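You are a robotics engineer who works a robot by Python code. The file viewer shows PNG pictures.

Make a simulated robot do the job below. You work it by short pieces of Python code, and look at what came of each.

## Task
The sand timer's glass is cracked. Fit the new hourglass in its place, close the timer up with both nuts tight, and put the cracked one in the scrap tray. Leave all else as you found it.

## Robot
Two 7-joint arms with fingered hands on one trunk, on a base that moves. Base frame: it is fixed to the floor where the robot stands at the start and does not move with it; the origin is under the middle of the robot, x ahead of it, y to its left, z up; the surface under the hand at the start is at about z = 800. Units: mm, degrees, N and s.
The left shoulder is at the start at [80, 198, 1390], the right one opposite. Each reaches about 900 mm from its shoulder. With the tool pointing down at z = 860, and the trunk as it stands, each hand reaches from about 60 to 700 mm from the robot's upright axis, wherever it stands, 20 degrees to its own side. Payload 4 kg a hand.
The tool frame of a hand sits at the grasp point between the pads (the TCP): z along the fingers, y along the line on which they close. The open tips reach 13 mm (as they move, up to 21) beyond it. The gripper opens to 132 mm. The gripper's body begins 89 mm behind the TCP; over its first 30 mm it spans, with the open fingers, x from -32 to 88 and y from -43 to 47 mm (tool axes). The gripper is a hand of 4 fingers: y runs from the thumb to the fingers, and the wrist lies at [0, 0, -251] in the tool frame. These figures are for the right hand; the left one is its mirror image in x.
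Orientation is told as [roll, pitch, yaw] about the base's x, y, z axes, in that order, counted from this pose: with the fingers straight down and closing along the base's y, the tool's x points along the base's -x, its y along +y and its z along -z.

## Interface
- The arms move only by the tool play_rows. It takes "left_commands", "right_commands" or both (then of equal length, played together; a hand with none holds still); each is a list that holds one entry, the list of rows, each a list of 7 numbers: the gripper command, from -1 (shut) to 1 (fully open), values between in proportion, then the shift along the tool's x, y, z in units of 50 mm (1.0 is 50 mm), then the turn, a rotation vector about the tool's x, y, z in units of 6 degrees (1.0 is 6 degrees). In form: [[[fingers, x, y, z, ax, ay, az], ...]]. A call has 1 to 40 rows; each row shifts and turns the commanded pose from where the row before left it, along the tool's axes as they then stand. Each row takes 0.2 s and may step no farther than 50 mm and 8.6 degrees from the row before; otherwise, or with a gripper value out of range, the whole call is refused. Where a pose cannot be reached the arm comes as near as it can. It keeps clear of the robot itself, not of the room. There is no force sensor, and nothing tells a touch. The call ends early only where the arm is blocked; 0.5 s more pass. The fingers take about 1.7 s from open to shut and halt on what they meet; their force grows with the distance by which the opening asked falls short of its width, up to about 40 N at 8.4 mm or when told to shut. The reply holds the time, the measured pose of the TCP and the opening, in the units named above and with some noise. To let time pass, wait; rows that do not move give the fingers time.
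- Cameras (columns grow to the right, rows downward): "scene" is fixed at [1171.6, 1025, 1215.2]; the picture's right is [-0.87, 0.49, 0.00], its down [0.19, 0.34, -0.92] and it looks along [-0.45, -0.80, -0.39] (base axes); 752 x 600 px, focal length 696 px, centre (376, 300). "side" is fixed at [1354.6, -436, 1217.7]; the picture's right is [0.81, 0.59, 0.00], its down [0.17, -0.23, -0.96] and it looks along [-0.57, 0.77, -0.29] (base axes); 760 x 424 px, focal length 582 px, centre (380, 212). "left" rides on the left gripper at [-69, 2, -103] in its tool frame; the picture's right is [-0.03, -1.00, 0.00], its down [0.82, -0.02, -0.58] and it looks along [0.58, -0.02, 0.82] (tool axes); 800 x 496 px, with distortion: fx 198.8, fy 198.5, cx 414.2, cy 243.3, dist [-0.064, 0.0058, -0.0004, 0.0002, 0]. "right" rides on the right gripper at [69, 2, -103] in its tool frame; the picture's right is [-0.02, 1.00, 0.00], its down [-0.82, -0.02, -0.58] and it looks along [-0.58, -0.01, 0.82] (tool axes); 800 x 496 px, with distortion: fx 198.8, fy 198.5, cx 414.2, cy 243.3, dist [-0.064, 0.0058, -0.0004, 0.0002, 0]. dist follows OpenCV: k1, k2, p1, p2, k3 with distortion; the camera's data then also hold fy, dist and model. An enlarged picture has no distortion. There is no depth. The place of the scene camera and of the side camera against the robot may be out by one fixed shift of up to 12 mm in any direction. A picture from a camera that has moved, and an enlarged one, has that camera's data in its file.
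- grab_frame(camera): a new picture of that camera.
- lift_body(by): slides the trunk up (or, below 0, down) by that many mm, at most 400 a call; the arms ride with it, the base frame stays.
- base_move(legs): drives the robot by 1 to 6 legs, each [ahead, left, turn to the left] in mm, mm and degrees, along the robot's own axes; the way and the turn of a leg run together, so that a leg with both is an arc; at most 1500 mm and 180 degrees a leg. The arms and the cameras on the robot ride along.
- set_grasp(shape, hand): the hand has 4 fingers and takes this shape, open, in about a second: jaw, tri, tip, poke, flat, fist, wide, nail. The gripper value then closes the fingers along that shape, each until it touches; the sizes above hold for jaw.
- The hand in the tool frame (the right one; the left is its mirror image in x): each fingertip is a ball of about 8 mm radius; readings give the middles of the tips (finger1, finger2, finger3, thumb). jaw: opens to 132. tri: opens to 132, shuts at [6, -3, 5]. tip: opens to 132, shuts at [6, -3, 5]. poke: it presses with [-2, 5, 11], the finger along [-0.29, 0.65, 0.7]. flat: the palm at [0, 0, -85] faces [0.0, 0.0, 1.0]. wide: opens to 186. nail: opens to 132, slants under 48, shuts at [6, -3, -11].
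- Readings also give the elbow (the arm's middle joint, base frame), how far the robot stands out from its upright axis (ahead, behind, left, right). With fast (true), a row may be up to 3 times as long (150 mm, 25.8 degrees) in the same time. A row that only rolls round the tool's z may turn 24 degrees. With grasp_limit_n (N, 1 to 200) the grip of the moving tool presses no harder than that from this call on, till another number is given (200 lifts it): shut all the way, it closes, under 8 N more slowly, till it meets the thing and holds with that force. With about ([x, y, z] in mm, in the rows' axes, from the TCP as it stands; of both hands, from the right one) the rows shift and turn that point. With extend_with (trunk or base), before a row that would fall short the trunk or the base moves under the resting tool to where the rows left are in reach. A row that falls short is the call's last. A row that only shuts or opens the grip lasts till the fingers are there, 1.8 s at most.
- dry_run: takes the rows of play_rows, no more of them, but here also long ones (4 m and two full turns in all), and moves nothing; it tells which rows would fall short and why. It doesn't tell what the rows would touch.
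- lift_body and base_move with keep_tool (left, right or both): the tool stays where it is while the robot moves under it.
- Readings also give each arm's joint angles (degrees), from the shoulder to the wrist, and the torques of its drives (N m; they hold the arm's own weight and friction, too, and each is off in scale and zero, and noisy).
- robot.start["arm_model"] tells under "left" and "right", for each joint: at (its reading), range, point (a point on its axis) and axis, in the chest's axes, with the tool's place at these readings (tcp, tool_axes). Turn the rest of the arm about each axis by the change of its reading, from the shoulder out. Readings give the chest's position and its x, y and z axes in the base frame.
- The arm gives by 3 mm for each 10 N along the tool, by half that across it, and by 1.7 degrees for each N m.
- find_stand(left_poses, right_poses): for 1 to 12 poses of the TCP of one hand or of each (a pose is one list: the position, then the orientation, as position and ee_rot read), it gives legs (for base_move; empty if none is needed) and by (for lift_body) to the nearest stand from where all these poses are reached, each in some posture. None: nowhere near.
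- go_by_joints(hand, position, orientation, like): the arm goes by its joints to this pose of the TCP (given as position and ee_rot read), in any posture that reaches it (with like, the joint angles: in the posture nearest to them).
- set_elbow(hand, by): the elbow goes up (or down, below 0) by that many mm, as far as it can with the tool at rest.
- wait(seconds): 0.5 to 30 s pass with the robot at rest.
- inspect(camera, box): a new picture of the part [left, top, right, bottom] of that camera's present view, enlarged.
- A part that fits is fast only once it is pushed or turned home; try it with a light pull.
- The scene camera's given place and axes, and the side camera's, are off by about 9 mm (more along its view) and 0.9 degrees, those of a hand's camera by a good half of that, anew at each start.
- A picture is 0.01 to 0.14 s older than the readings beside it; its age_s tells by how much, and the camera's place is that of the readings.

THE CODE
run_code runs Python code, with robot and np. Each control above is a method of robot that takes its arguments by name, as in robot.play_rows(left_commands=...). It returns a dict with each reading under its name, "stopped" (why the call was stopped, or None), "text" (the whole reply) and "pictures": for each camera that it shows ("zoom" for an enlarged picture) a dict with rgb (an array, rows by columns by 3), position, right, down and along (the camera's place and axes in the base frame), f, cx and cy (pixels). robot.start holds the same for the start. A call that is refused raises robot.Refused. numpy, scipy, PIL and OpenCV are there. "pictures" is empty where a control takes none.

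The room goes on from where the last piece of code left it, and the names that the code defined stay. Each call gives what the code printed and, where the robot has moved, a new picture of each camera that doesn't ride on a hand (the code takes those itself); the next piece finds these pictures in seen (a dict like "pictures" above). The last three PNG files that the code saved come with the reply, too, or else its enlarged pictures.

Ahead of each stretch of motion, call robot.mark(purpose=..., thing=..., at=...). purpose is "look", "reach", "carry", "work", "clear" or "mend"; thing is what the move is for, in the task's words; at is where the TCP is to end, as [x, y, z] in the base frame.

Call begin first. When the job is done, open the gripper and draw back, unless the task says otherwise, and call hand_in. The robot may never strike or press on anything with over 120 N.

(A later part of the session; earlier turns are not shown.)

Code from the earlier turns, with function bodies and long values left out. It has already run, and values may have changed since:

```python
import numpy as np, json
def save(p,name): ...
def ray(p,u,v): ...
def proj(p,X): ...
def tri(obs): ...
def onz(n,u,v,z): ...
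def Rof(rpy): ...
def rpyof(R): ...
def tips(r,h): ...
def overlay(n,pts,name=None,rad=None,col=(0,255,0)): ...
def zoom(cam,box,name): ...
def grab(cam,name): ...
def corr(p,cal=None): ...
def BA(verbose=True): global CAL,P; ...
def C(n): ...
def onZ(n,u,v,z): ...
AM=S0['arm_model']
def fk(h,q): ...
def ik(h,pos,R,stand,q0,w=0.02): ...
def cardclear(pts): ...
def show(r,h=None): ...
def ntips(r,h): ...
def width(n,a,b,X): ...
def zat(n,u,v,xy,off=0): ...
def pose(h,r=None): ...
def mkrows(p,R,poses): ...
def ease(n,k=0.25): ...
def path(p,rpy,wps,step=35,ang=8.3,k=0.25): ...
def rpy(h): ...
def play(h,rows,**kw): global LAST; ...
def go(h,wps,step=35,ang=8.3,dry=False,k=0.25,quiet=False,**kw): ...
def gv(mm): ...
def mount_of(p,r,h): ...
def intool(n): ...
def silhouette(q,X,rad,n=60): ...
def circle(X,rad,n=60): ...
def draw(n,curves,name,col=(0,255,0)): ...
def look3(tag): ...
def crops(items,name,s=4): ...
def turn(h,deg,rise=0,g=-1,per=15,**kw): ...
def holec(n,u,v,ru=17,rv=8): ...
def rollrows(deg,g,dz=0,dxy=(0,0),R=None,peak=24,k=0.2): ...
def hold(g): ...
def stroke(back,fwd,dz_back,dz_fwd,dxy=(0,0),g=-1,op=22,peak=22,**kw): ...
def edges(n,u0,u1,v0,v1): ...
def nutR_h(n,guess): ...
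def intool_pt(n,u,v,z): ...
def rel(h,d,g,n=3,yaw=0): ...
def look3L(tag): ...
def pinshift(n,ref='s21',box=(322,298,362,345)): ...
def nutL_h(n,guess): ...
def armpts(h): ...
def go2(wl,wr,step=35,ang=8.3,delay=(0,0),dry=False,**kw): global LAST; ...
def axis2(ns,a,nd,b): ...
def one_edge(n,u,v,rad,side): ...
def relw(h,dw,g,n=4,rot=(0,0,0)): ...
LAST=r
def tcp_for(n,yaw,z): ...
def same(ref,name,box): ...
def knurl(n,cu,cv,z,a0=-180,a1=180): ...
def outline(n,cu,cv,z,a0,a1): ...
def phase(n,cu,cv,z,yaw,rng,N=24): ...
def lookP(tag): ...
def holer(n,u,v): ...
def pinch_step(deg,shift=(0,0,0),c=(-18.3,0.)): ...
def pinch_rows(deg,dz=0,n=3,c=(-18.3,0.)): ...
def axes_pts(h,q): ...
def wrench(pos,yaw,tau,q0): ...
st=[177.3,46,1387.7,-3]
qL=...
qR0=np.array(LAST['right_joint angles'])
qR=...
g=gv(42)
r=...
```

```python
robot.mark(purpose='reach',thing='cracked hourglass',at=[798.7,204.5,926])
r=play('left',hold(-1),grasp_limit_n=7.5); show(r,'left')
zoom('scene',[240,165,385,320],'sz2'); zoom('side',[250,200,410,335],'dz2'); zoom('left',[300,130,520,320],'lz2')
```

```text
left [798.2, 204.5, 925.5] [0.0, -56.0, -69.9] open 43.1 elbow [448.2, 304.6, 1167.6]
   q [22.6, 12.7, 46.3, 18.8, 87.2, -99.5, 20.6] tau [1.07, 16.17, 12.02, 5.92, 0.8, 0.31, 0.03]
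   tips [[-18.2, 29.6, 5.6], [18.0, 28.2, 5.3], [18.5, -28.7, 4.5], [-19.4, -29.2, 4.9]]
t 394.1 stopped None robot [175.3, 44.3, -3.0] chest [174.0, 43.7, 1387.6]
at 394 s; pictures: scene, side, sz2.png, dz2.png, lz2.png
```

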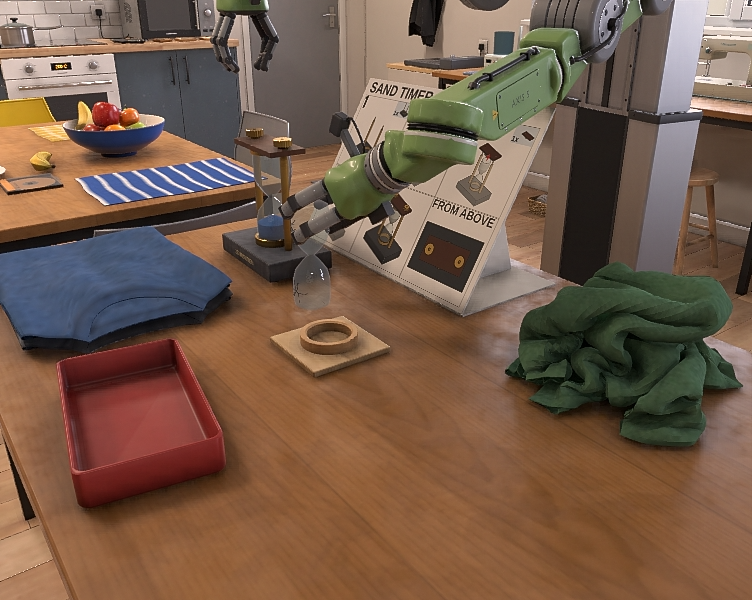

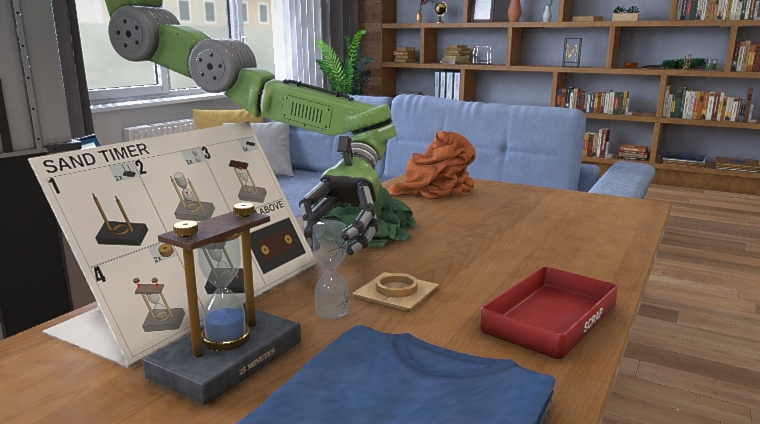

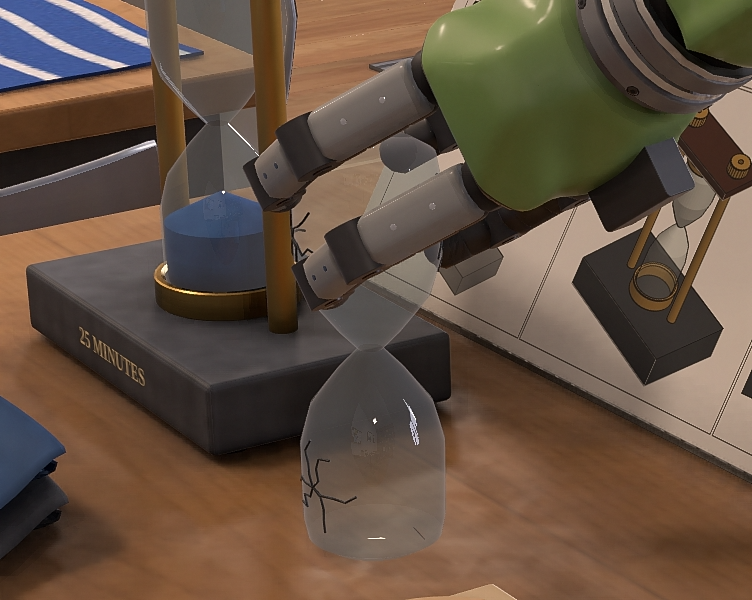

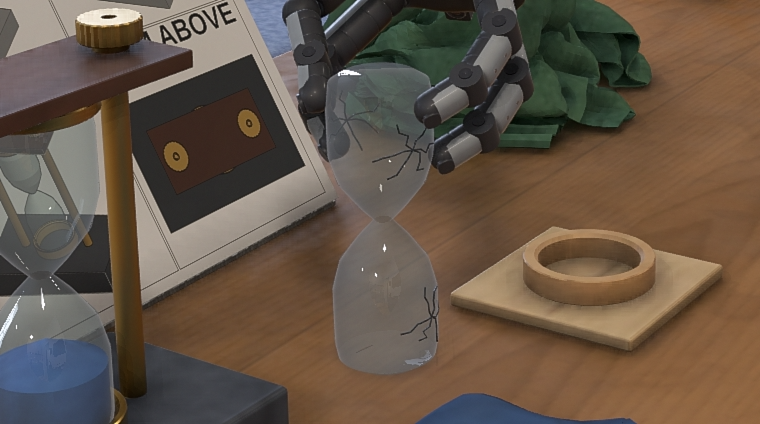

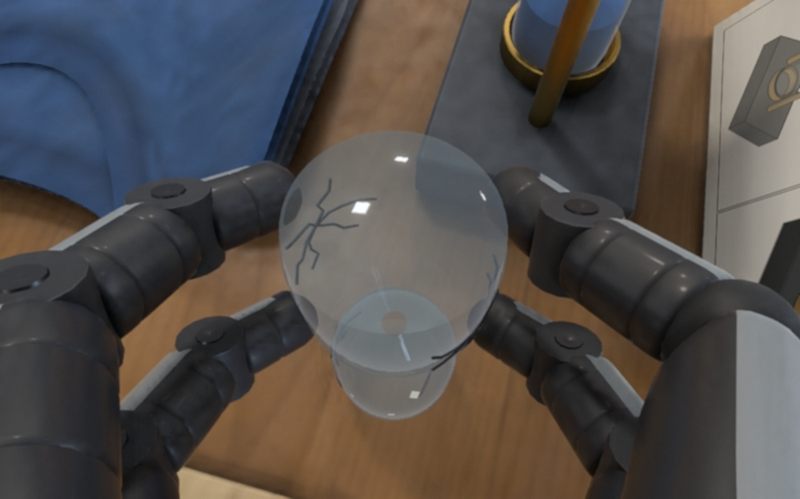

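```python
robot.mark(purpose='carry',thing='cracked hourglass',at=[800,206,965])
r=go('left',[((800,206,965),(0,-56,-70),-1)],step=14)
zoom('scene',[240,135,385,320],'sz3'); zoom('side',[250,170,410,335],'dz3'); zoom('left',[300,130,520,320],'lz3')
```

```text
left [799.6, 206.7, 966.2] [0.0, -56.0, -69.9] open 41.9 elbow [446.1, 303.0, 1186.0]
   q [22.8, 9.6, 54.3, 18.4, 88.3, -102.9, 25.8] tau [1.04, 16.06, 12.31, 6.2, 0.94, 0.3, 0.03]
   tips [[-17.5, 27.9, 4.9], [18.0, 28.2, 5.3], [17.6, -27.8, 5.5], [-19.4, -29.2, 4.9]]
t 395.4 stopped None robot [175.3, 44.2, -3.0] chest [174.1, 43.6, 1392.8]
at 395 s; pictures: scene, side, sz3.png, dz3.png, lz3.png
```

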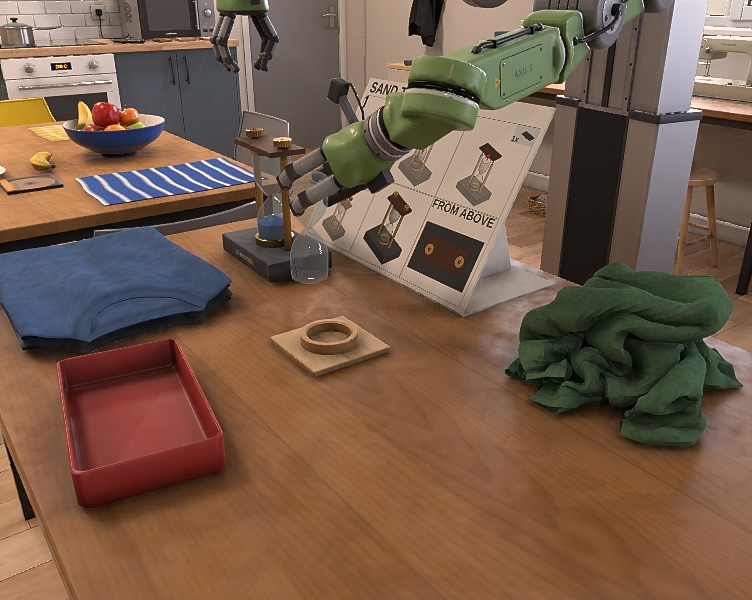

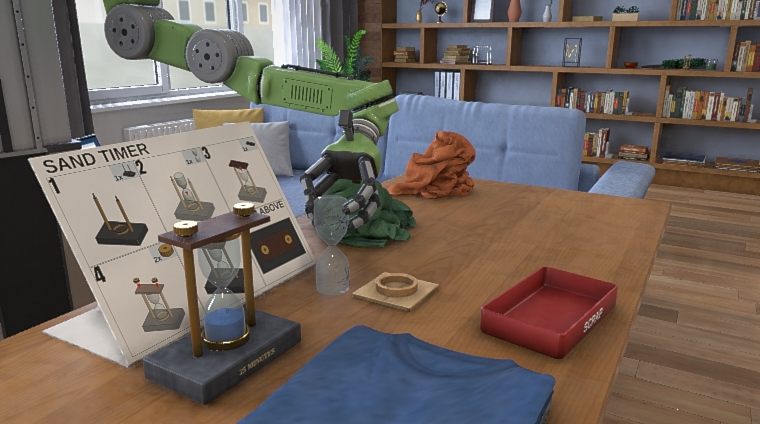

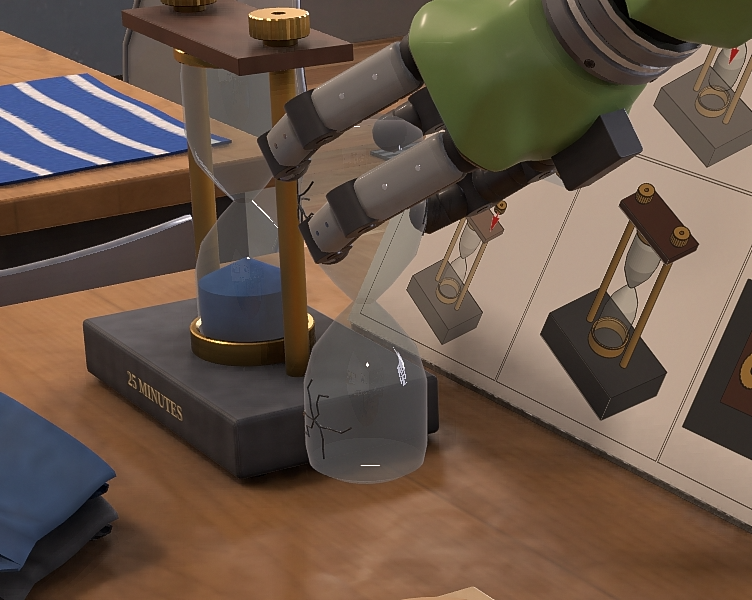

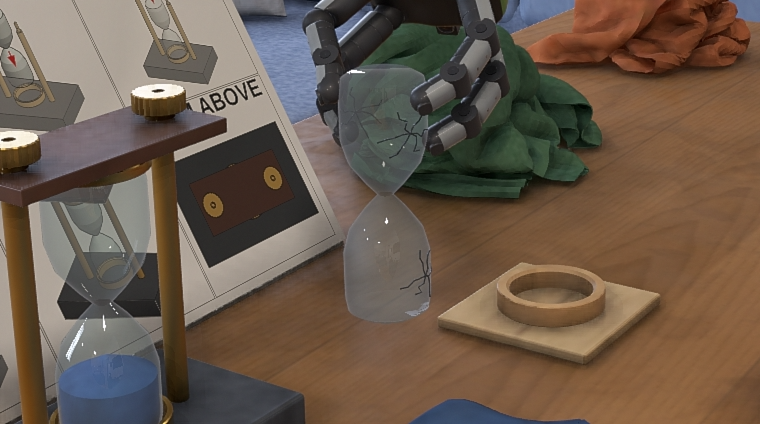

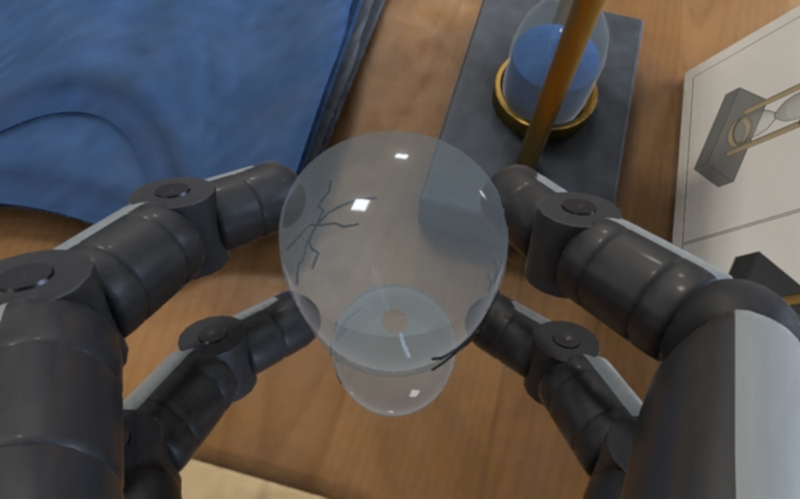

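```python
w=tri([(C('sz3'),363,303),(C('dz3'),386,193),(C('lz3'),395,321)]); print(w)
b=tri([(C('sz3'),366,466),(C('dz3'),388,310)]); print(b)
p,R=pose('left'); print('waist in tool',R.T@(w[0]-p),'bottom in tool',R.T@(b[0]-p))
d=w[0]-b[0]; print(np.degrees(d[:2]/d[2]))
WC=[((825,230,1000),(0,-56,-62),-1),((935,295,1035),(0,-56,-30),-1),((1060,351.5,1046),(0,-56,7),-1)]
go('left',WC,step=30,ang=7,dry=True)
```

```text
(array([800.8, 202.3, 915.1]), [1.1, 0.8, 1.1])
(array([802.8, 200.6, 841.2]), [0.4, 0.4])
waist in tool [39.82262018 -0.38518955 32.34224097] bottom in tool [99.81142344  0.90877747 75.55993565]
[-1.55063003  1.31803552]
14 every row is in reach
left fingertips at the last pose, as now bent (base frame): [[1071.0, 380.0, 1059.0], [1051.0, 378.0, 1029.0], [1058.0, 322.0, 1029.0], [1079.0, 323.0, 1060.0]]
at 395 s; pictures: scene, side
```

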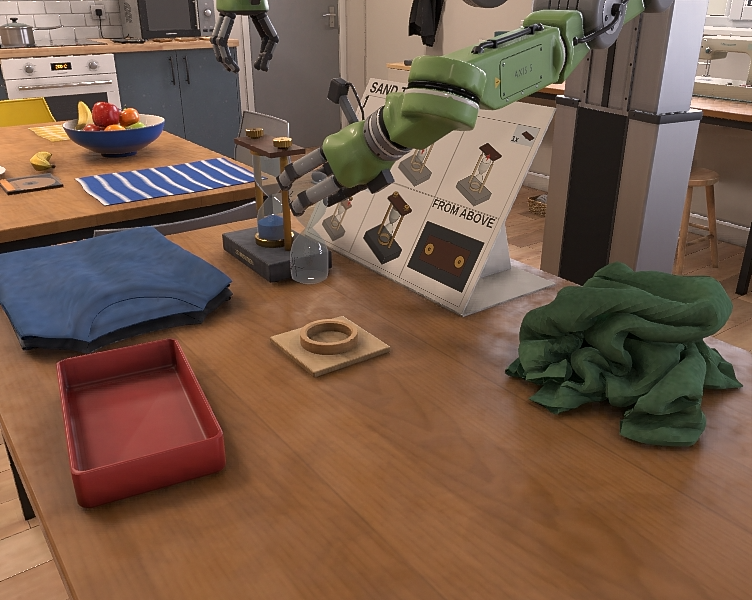

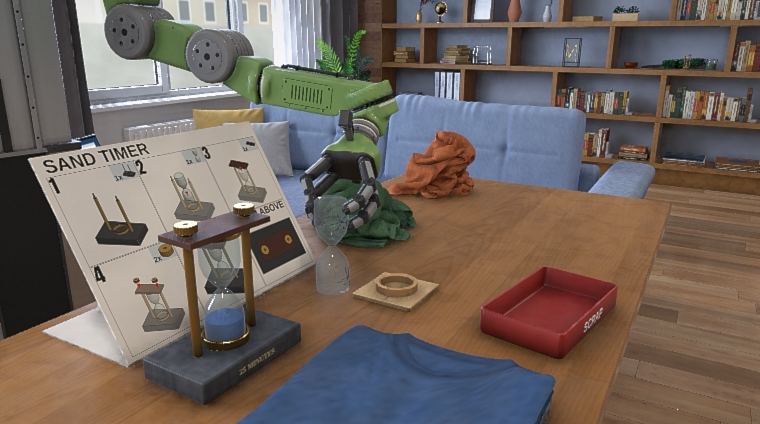

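```python
robot.mark(purpose='carry',thing='cracked hourglass',at=[1060,351.5,930])
WC=[((825,230,1000),(0,-55.5,-62),-1),((935,295,1035),(0,-55,-30),-1),((1060,351.5,1046),(0,-54.5,7),-1)]
r=go('left',WC,step=30,ang=7)
for h in ('left','right'):
    pts=armpts(h); print(h,round(cardclear(pts)),round(cardclear(pts-[0,0,118])),pts.round().tolist())
zoom('scene',[0,100,300,520],'sz4'); zoom('side',[440,120,680,370],'dz4'); grab('left','l4')
```

```text
left [1060.3, 350.3, 1046.7] [0.0, -54.5, 6.6] open 41.6 elbow [559.4, 282.7, 1271.0]
   q [11.8, 50.6, 25.8, 5.7, 11.9, -31.8, 93.5] tau [1.02, 23.7, 13.53, 7.27, -0.05, 0.93, 0.01]
   tips [[-17.5, 27.9, 4.9], [18.0, 28.2, 5.3], [17.6, -27.8, 5.5], [-19.4, -29.2, 4.9]]
t 399.3 stopped None robot [175.3, 44.2, -3.0] chest [175.8, 44.1, 1383.2]
left 209 91 [[263.0, 236.0, 1484.0], [263.0, 236.0, 1383.0], [391.0, 256.0, 1277.0], [561.0, 282.0, 1272.0], [652.0, 296.0, 1223.0], [855.0, 327.0, 1194.0], [911.0, 334.0, 1154.0]]
right 258 188 [[242.0, -159.0, 1483.0], [242.0, -159.0, 1383.0], [248.0, -161.0, 1215.0], [402.0, -226.0, 1257.0], [498.0, -267.0, 1256.0], [678.0, -343.0, 1326.0], [678.0, -342.0, 1256.0]]
at 399 s; pictures: scene, side, sz4.png, dz4.png, l4.png
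```

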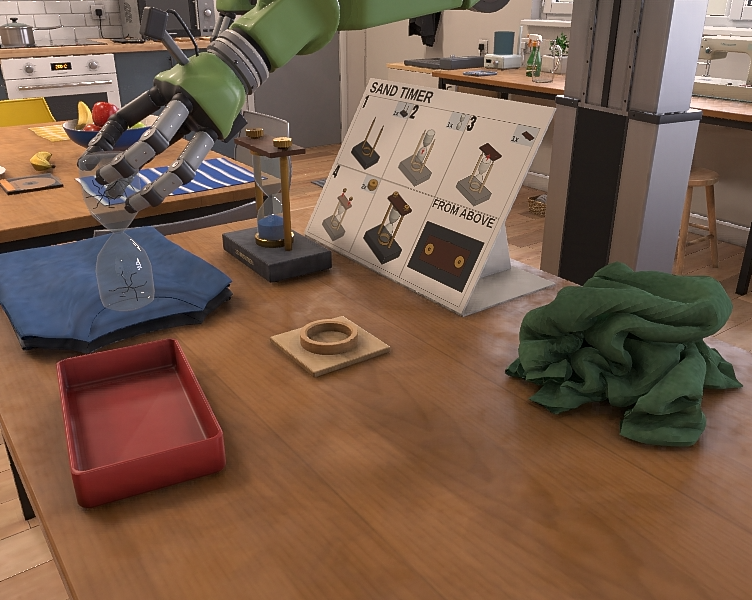

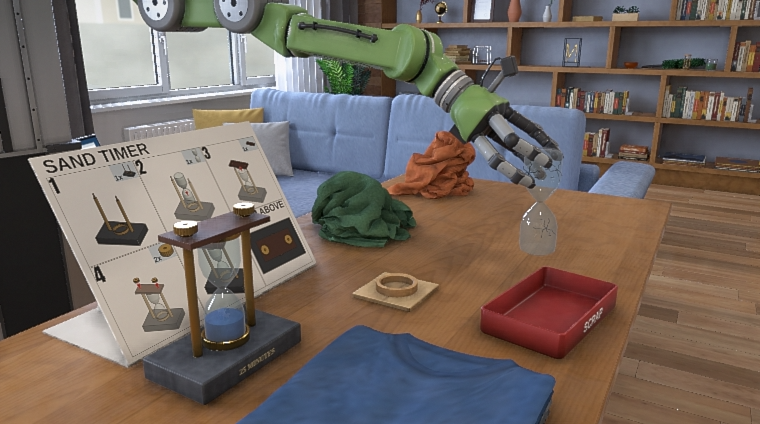

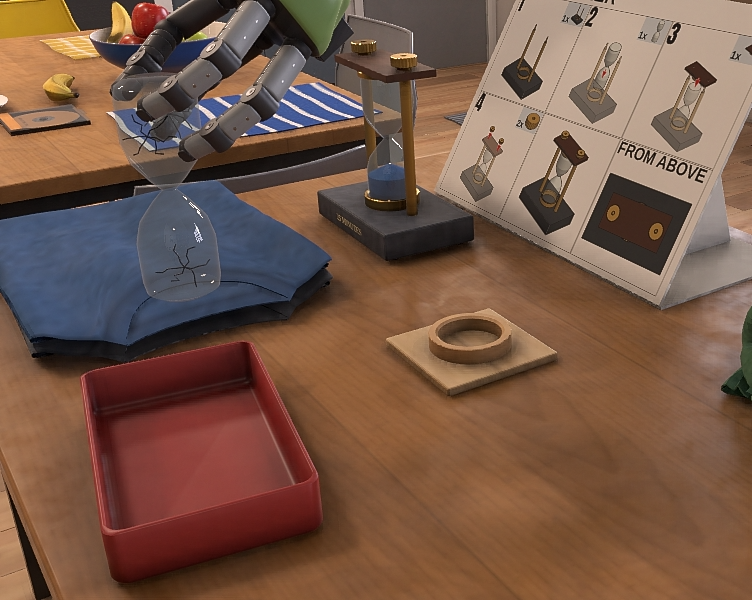

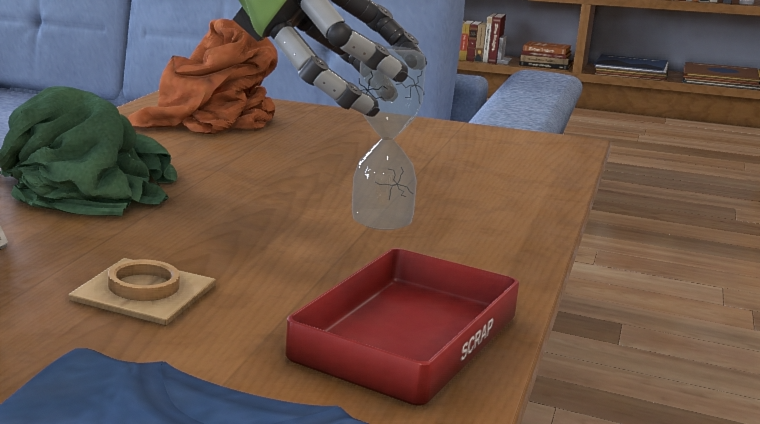

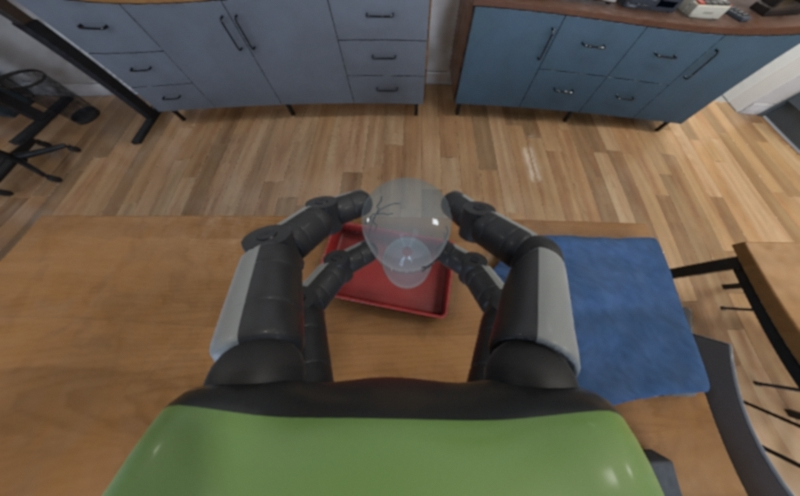

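```python
zoom('scene',[50,130,200,320],'sz5'); zoom('side',[480,140,600,265],'dz5'); zoom('scene',[40,325,240,515],'tz5')
```

```text
at 399 s; pictures: sz5.png, dz5.png, tz5.png
```

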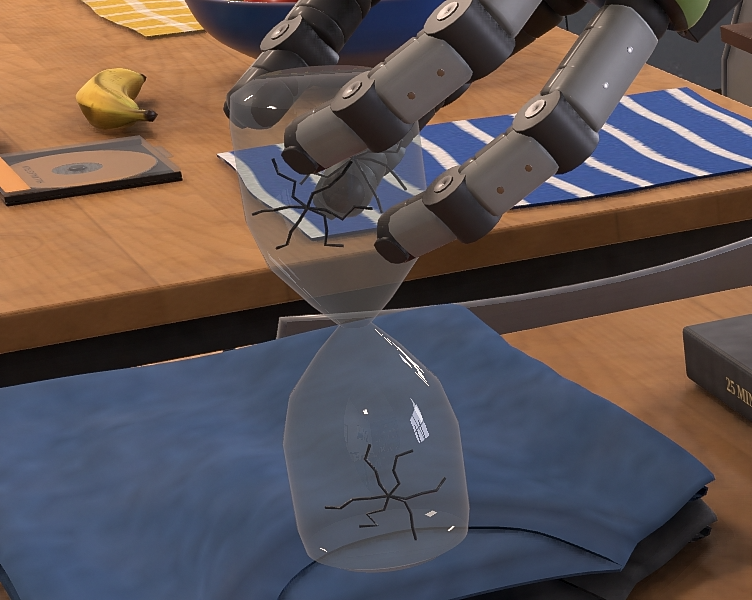

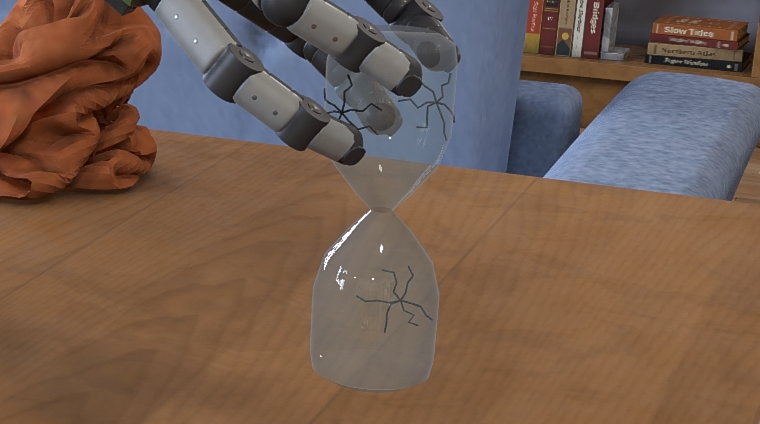

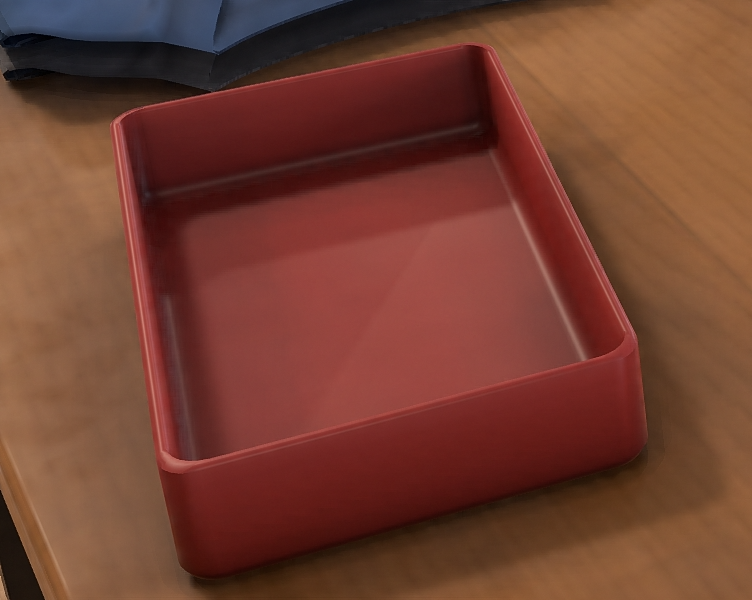

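```python
w=tri([(C('sz5'),355,322),(C('dz5'),382,209)]); print(w)
b=tri([(C('sz5'),386,543),(C('dz5'),370,378)]); print(b)
d=w[0]-b[0]; print(np.degrees(d[:2]/d[2]))
p,R=pose('left'); print('waist in tool',R.T@(w[0]-p))
c=tri([(C('sz5'),389,496),(C('sz5'),389,496)]) if 0 else None
for z in (801,803,805): print(z,onZ('tz5',490,139,z),onZ('tz5',148,209,z))
print(onZ('tz5',487,47,840),onZ('tz5',120,120,840))
```

```text
(array([1065.3,  350.3,  996.8]), [0.1, 0.1])
(array([1066.8,  348.8,  922.3]), [0.4, 0.4])
[-1.1536063  1.1536063]
waist in tool [37.74009186 -0.57468575 33.02067841]
801 [1017.   288.6  801. ] [1135.2  278.2  801. ]
803 [1017.7  292.2  803. ] [1135.3  281.9  803. ]
805 [1018.4  295.8  805. ] [1135.5  285.5  805. ]
[1014.  291.  840.] [1138.1  282.8  840. ]
at 399 s; pictures: none, as the robot has not moved
```

```python
robot.mark(purpose='carry',thing='cracked hourglass',at=[1060,350.5,928])
r=robot.lift_body(by=-111); LAST=r; show(r)
print(round(cardclear(armpts('left'))))
zoom('scene',[60,225,220,440],'sz6'); zoom('side',[470,215,630,360],'dz6')
```

```text
left [1060.7, 351.9, 937.3] [-0.1, -54.5, 6.6] open 41.6 elbow [561.3, 282.1, 1163.0]
   q [11.8, 50.6, 24.9, 6.7, 12.1, -32.0, 93.5] tau [1.02, 23.98, 13.77, 7.26, -0.07, 1.03, -0.08]
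   tips [[-17.5, 27.9, 4.9], [18.0, 28.2, 5.3], [17.6, -27.8, 5.5], [-19.4, -29.2, 4.9]]
right [680.7, -341.7, 963.9] [0.0, 0.1, -90.0] open 42.2 elbow [400.7, -225.4, 1144.0]
   q [19.7, 2.2, 88.7, 19.1, 55.6, -142.0, 32.7] tau [1.56, 15.28, 13.0, 4.74, -0.29, -0.09, -0.06]
   tips [[17.6, 28.9, 4.9], [-17.7, 29.1, 5.3], [-18.2, -28.9, 4.6], [17.8, -29.3, 5.2]]
t 401.1 stopped None robot [175.3, 44.3, -3.0] chest [175.1, 43.4, 1276.2]
100
at 401 s; pictures: scene, side, sz6.png, dz6.png
```

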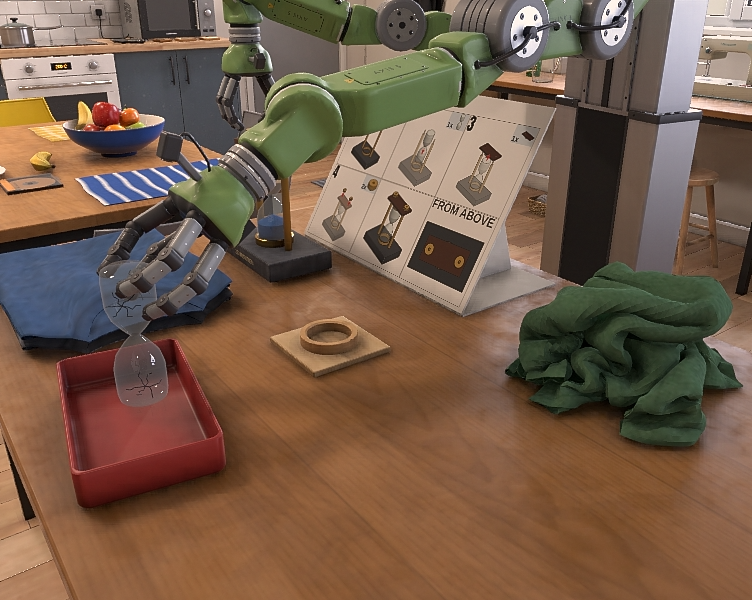

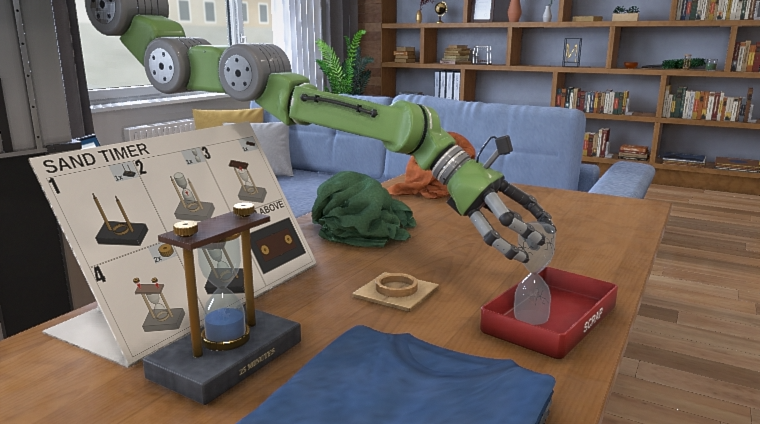

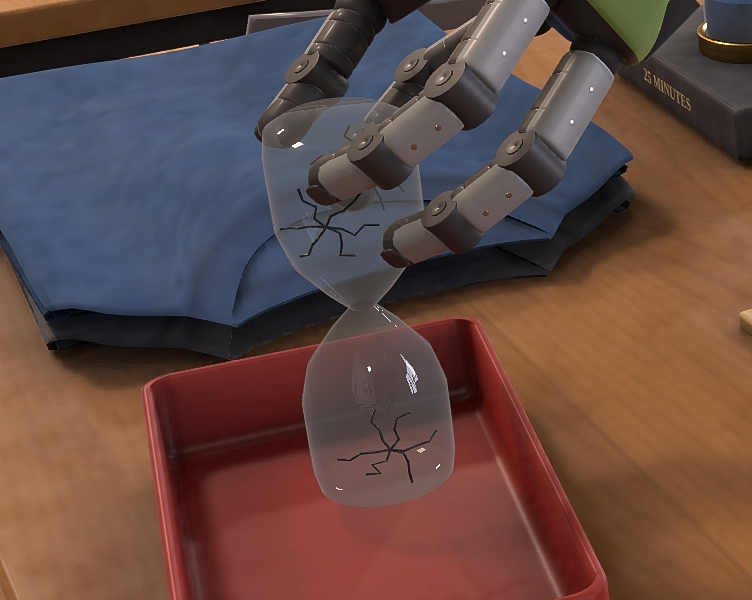

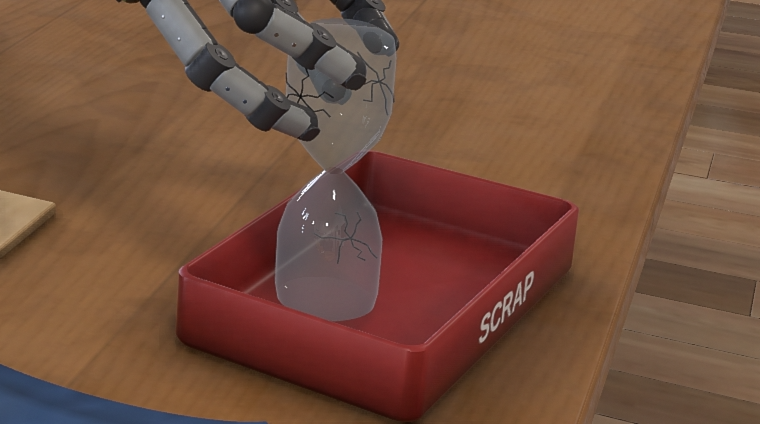

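```python
w=tri([(C('sz6'),362,305),(C('dz6'),335,171)]); print(w)
dz=float(np.clip(878.2-w[0][2],-11,-6)); print(dz)
rows=relw('left',(0,0,dz),-1,n=5)
print(robot.dry_run(left_commands=[rows])['text'])
r=play('left',rows); show(r,'left')
zoom('scene',[60,225,220,440],'sz7'); zoom('side',[470,215,630,360],'dz7'); zoom('left',[300,130,520,320],'lz7')
```

```text
(array([1065.4,  350.9,  886.5]), [0.2, 0.2])
-8.299999999999955
every row is in reach
left fingertips at the last pose, as now bent (base frame): [[1072.0, 380.0, 939.0], [1051.0, 378.0, 910.0], [1057.0, 322.0, 910.0], [1079.0, 323.0, 940.0]]
left [1060.8, 350.0, 930.6] [-0.1, -54.6, 6.6] open 41.6 elbow [555.5, 283.2, 1141.2]
   q [11.8, 49.2, 23.4, 12.3, 12.5, -35.0, 94.7] tau [0.88, 20.97, 11.61, 5.3, -0.04, 0.34, 0.0]
   tips [[-17.5, 27.9, 4.9], [18.0, 28.2, 5.3], [17.6, -27.8, 5.5], [-19.4, -29.2, 4.9]]
t 402.5 stopped None robot [175.3, 44.3, -3.0] chest [175.8, 42.4, 1266.1]
at 402 s; pictures: scene, side, sz7.png, dz7.png, lz7.png
```

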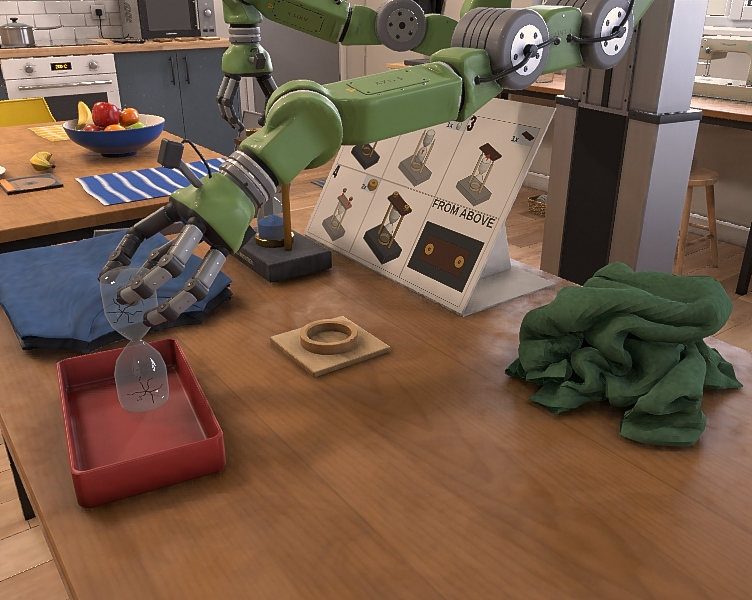

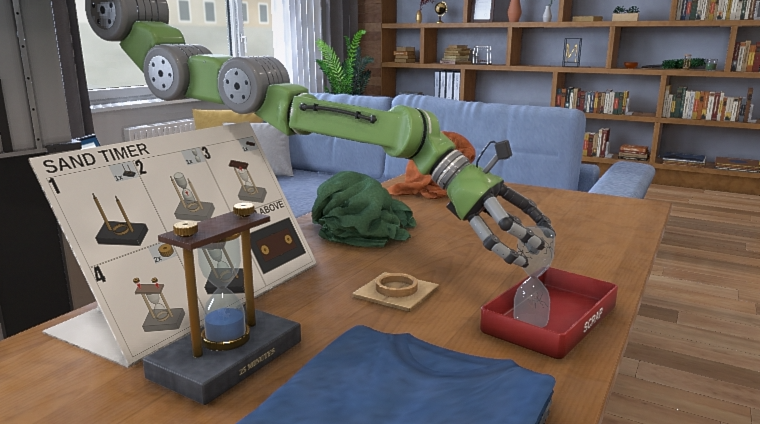

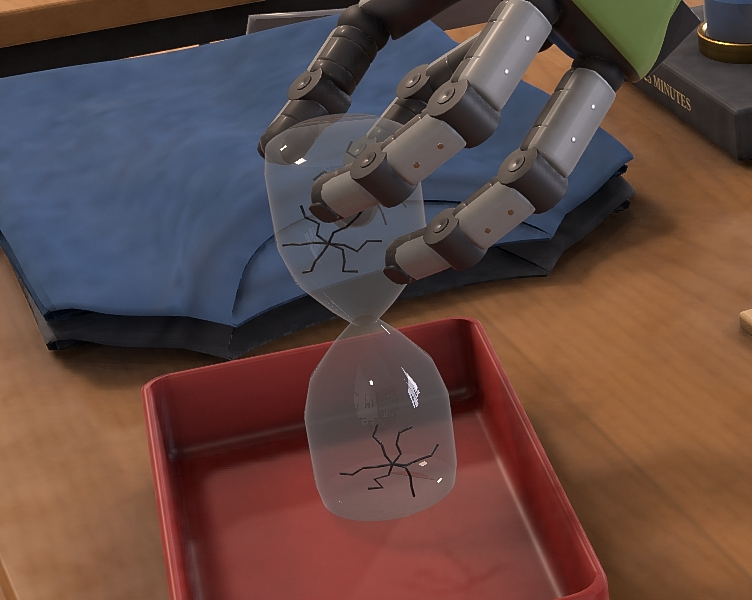

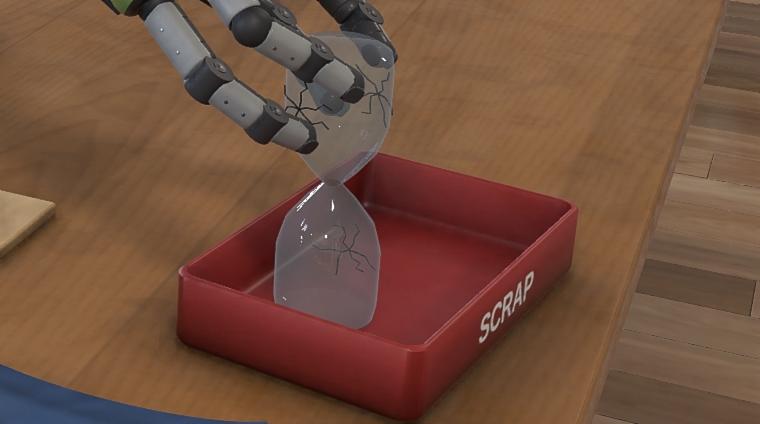

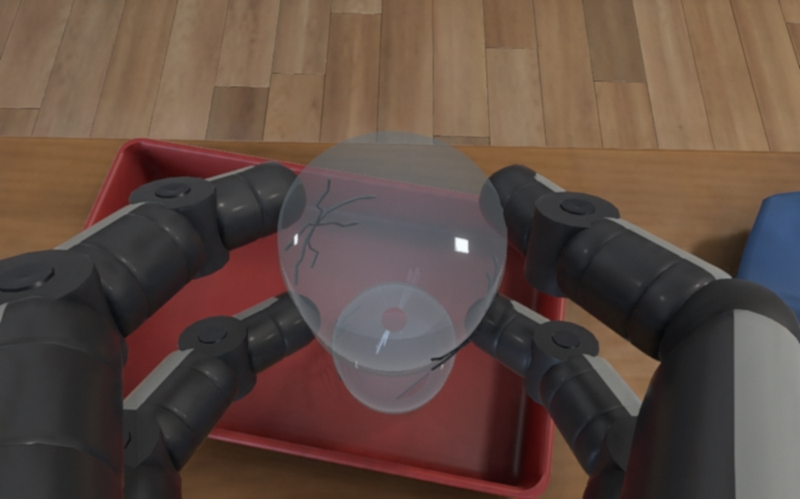

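```python
robot.mark(purpose='clear',thing='cracked hourglass',at=[1060,350,1050])
r=play('left',hold(gv(90))); show(r,'left'); print(round(cardclear(armpts('left'))))
zoom('scene',[60,225,220,440],'sz8'); zoom('side',[470,215,630,360],'dz8'); zoom('left',[270,130,550,320],'lz8')
```

```text
left [1061.1, 349.9, 928.0] [0.0, -54.5, 6.6] open 87.1 elbow [554.1, 281.0, 1141.1]
   q [11.8, 49.2, 23.3, 12.3, 12.5, -34.9, 94.6] tau [1.12, 22.69, 13.6, 6.92, -0.03, 0.78, 0.01]
   tips [[-17.9, 53.1, 4.4], [18.5, 52.1, 5.3], [18.3, -52.2, 4.9], [-19.2, -52.6, 5.0]]
t 404.2 stopped None robot [175.3, 44.2, -3.0] chest [176.3, 42.5, 1266.0]
81
at 404 s; pictures: scene, side, sz8.png, dz8.png, lz8.png
```

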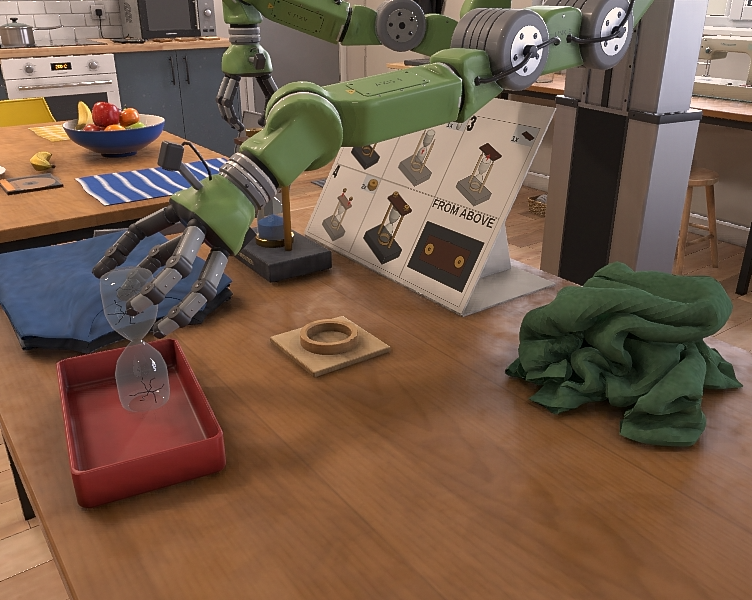

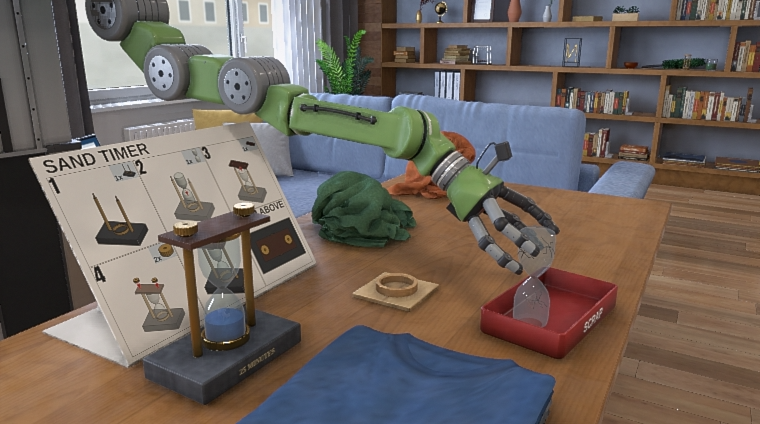

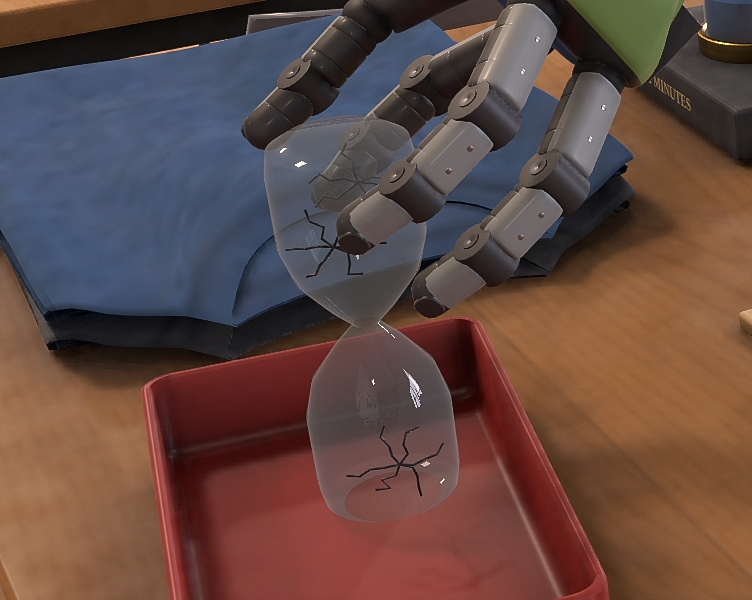

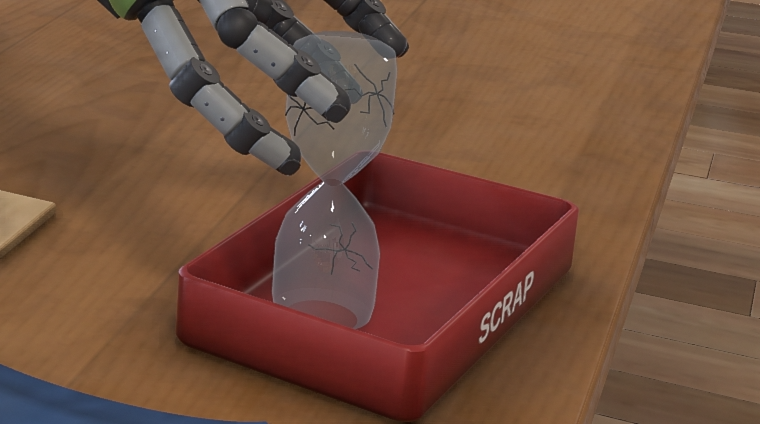

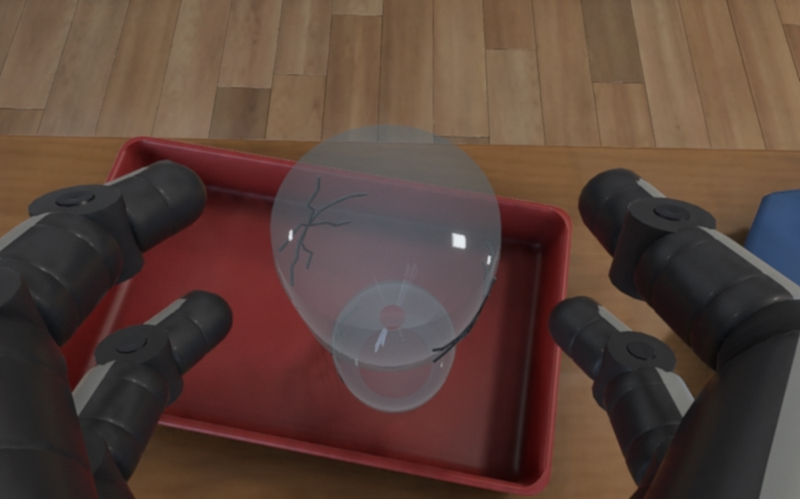

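```python
robot.mark(purpose='clear',thing='cracked hourglass',at=[950,345,1110])
r=robot.lift_body(by=130); LAST=r; show(r)
st=[*LAST['chest position'],-3]
q,e,pts=ik('left',np.array([950,345,1110.]),Rof((0,-54.5,7)),st,np.array(LAST['left_joint angles'])); cc=cardclear(pts); print(q.round(),e,round(cc))
if cc>110 and e<1:
    r=go('left',[((950,345,1110),(0,-54.5,7),1.0)]); print(round(cardclear(armpts('left'))))
zoom('scene',[195,105,345,295],'f1'); zoom('side',[130,185,320,410],'f2'); zoom('scene',[30,240,400,520],'f3')
```

```text
left [1060.2, 350.6, 1057.3] [0.0, -54.5, 6.6] open 87.1 elbow [556.4, 284.9, 1270.8]
   q [11.8, 49.0, 24.5, 11.2, 12.5, -34.9, 94.7] tau [0.79, 22.21, 13.73, 7.15, 0.0, 0.69, 0.05]
   tips [[-17.9, 53.1, 4.4], [18.5, 52.1, 5.3], [18.3, -52.2, 4.9], [-19.2, -52.6, 5.0]]
right [680.9, -340.8, 1094.0] [-0.1, 0.1, -90.0] open 42.2 elbow [401.8, -224.1, 1274.4]
   q [19.7, 3.2, 91.6, 15.2, 55.8, -142.3, 33.0] tau [0.89, 16.21, 13.4, 3.82, -0.14, -0.26, 0.02]
   tips [[17.6, 28.9, 4.9], [-17.7, 29.1, 5.3], [-18.2, -28.9, 4.6], [17.8, -29.3, 5.2]]
t 406.3 stopped None robot [175.3, 44.3, -3.0] chest [176.3, 43.1, 1393.0]
[ 13.  10.  50.  52.  21. -67. 105.] 0.008830854479356276 113
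left [948.9, 345.1, 1111.1] [0.1, -54.5, 7.1] open 130.6 elbow [445.1, 269.4, 1205.5]
   q [12.9, 5.4, 65.6, 36.1, 19.4, -61.4, 103.2] tau [1.17, 16.46, 13.38, 6.89, -0.12, 0.8, 0.03]
   tips [[-18.1, 74.1, 4.7], [18.0, 73.8, 5.3], [17.7, -73.8, 4.9], [-17.8, -73.5, 5.3]]
t 408.4 stopped None robot [175.3, 44.3, -3.0] chest [175.0, 44.3, 1391.4]
136
at 408 s; pictures: scene, side, f1.png, f2.png, f3.png
```

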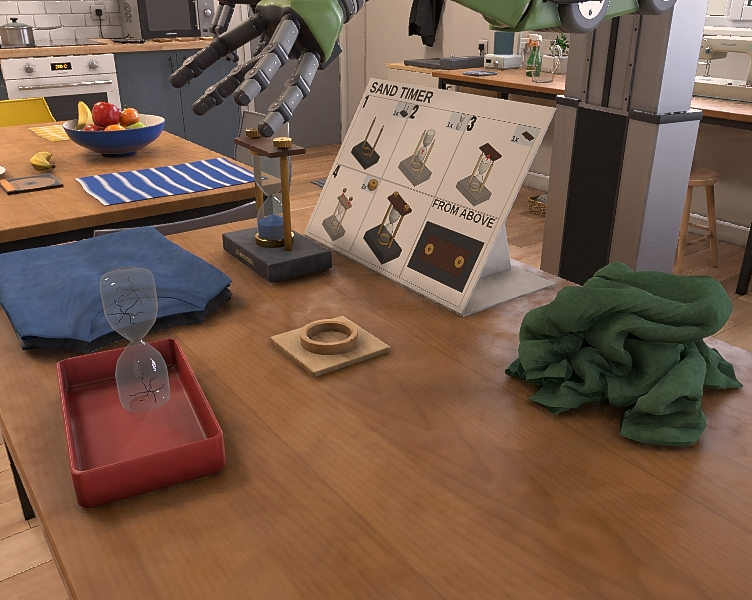

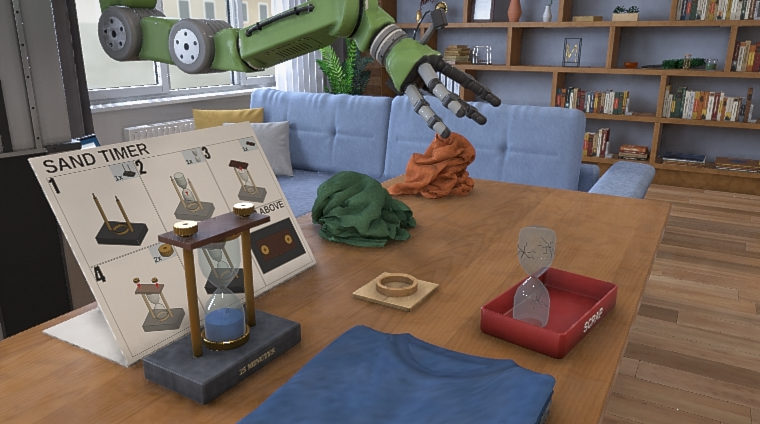

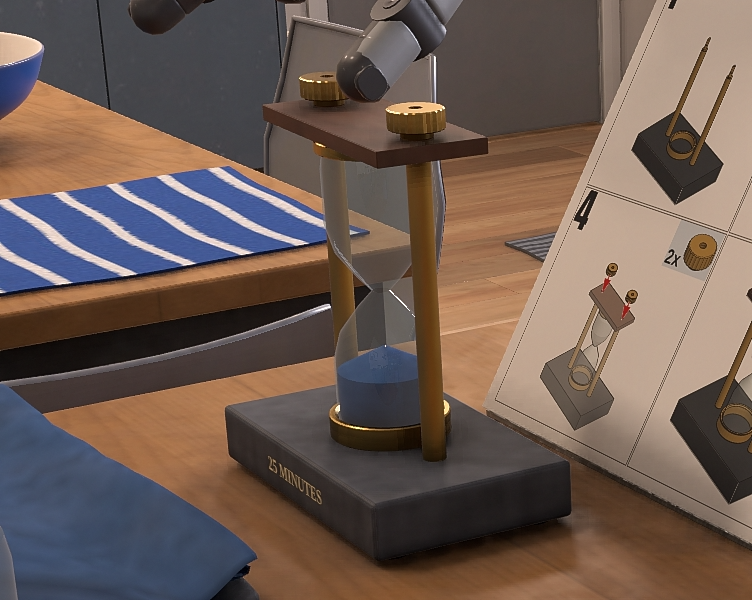

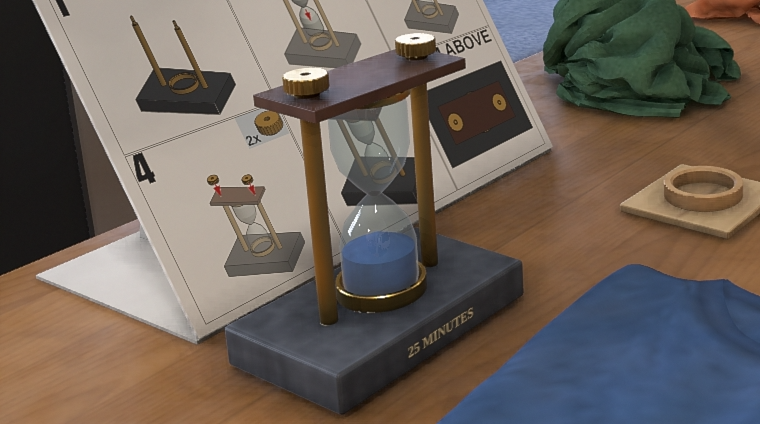

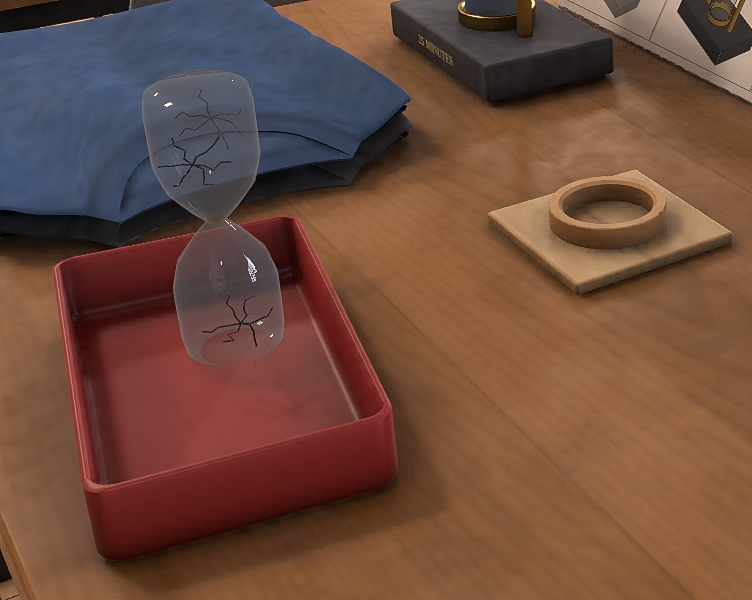

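```python
from PIL import Image
import cv2
s0=robot.start['pictures']
a=grab('side','fin_side')['rgb']; b=grab('scene','fin_scene')['rgb']
A0=np.array(s0['side']['rgb']); B0=np.array(s0['scene']['rgb'])
Image.fromarray(np.hstack([A0,np.array(a)]).astype(np.uint8)).save('cmp_side.png')
Image.fromarray(np.hstack([B0,np.array(b)]).astype(np.uint8)).save('cmp_scene.png')
up=lambda im:cv2.resize(np.array(im)[195:260,150:280].astype(np.uint8),None,fx=6,fy=6,interpolation=cv2.INTER_CUBIC)
Image.fromarray(np.vstack([up(A0),up(a)])).save('cmp_nuts.png')
```

```text
at 408 s; pictures: cmp_side.png, cmp_scene.png, cmp_nuts.png
```

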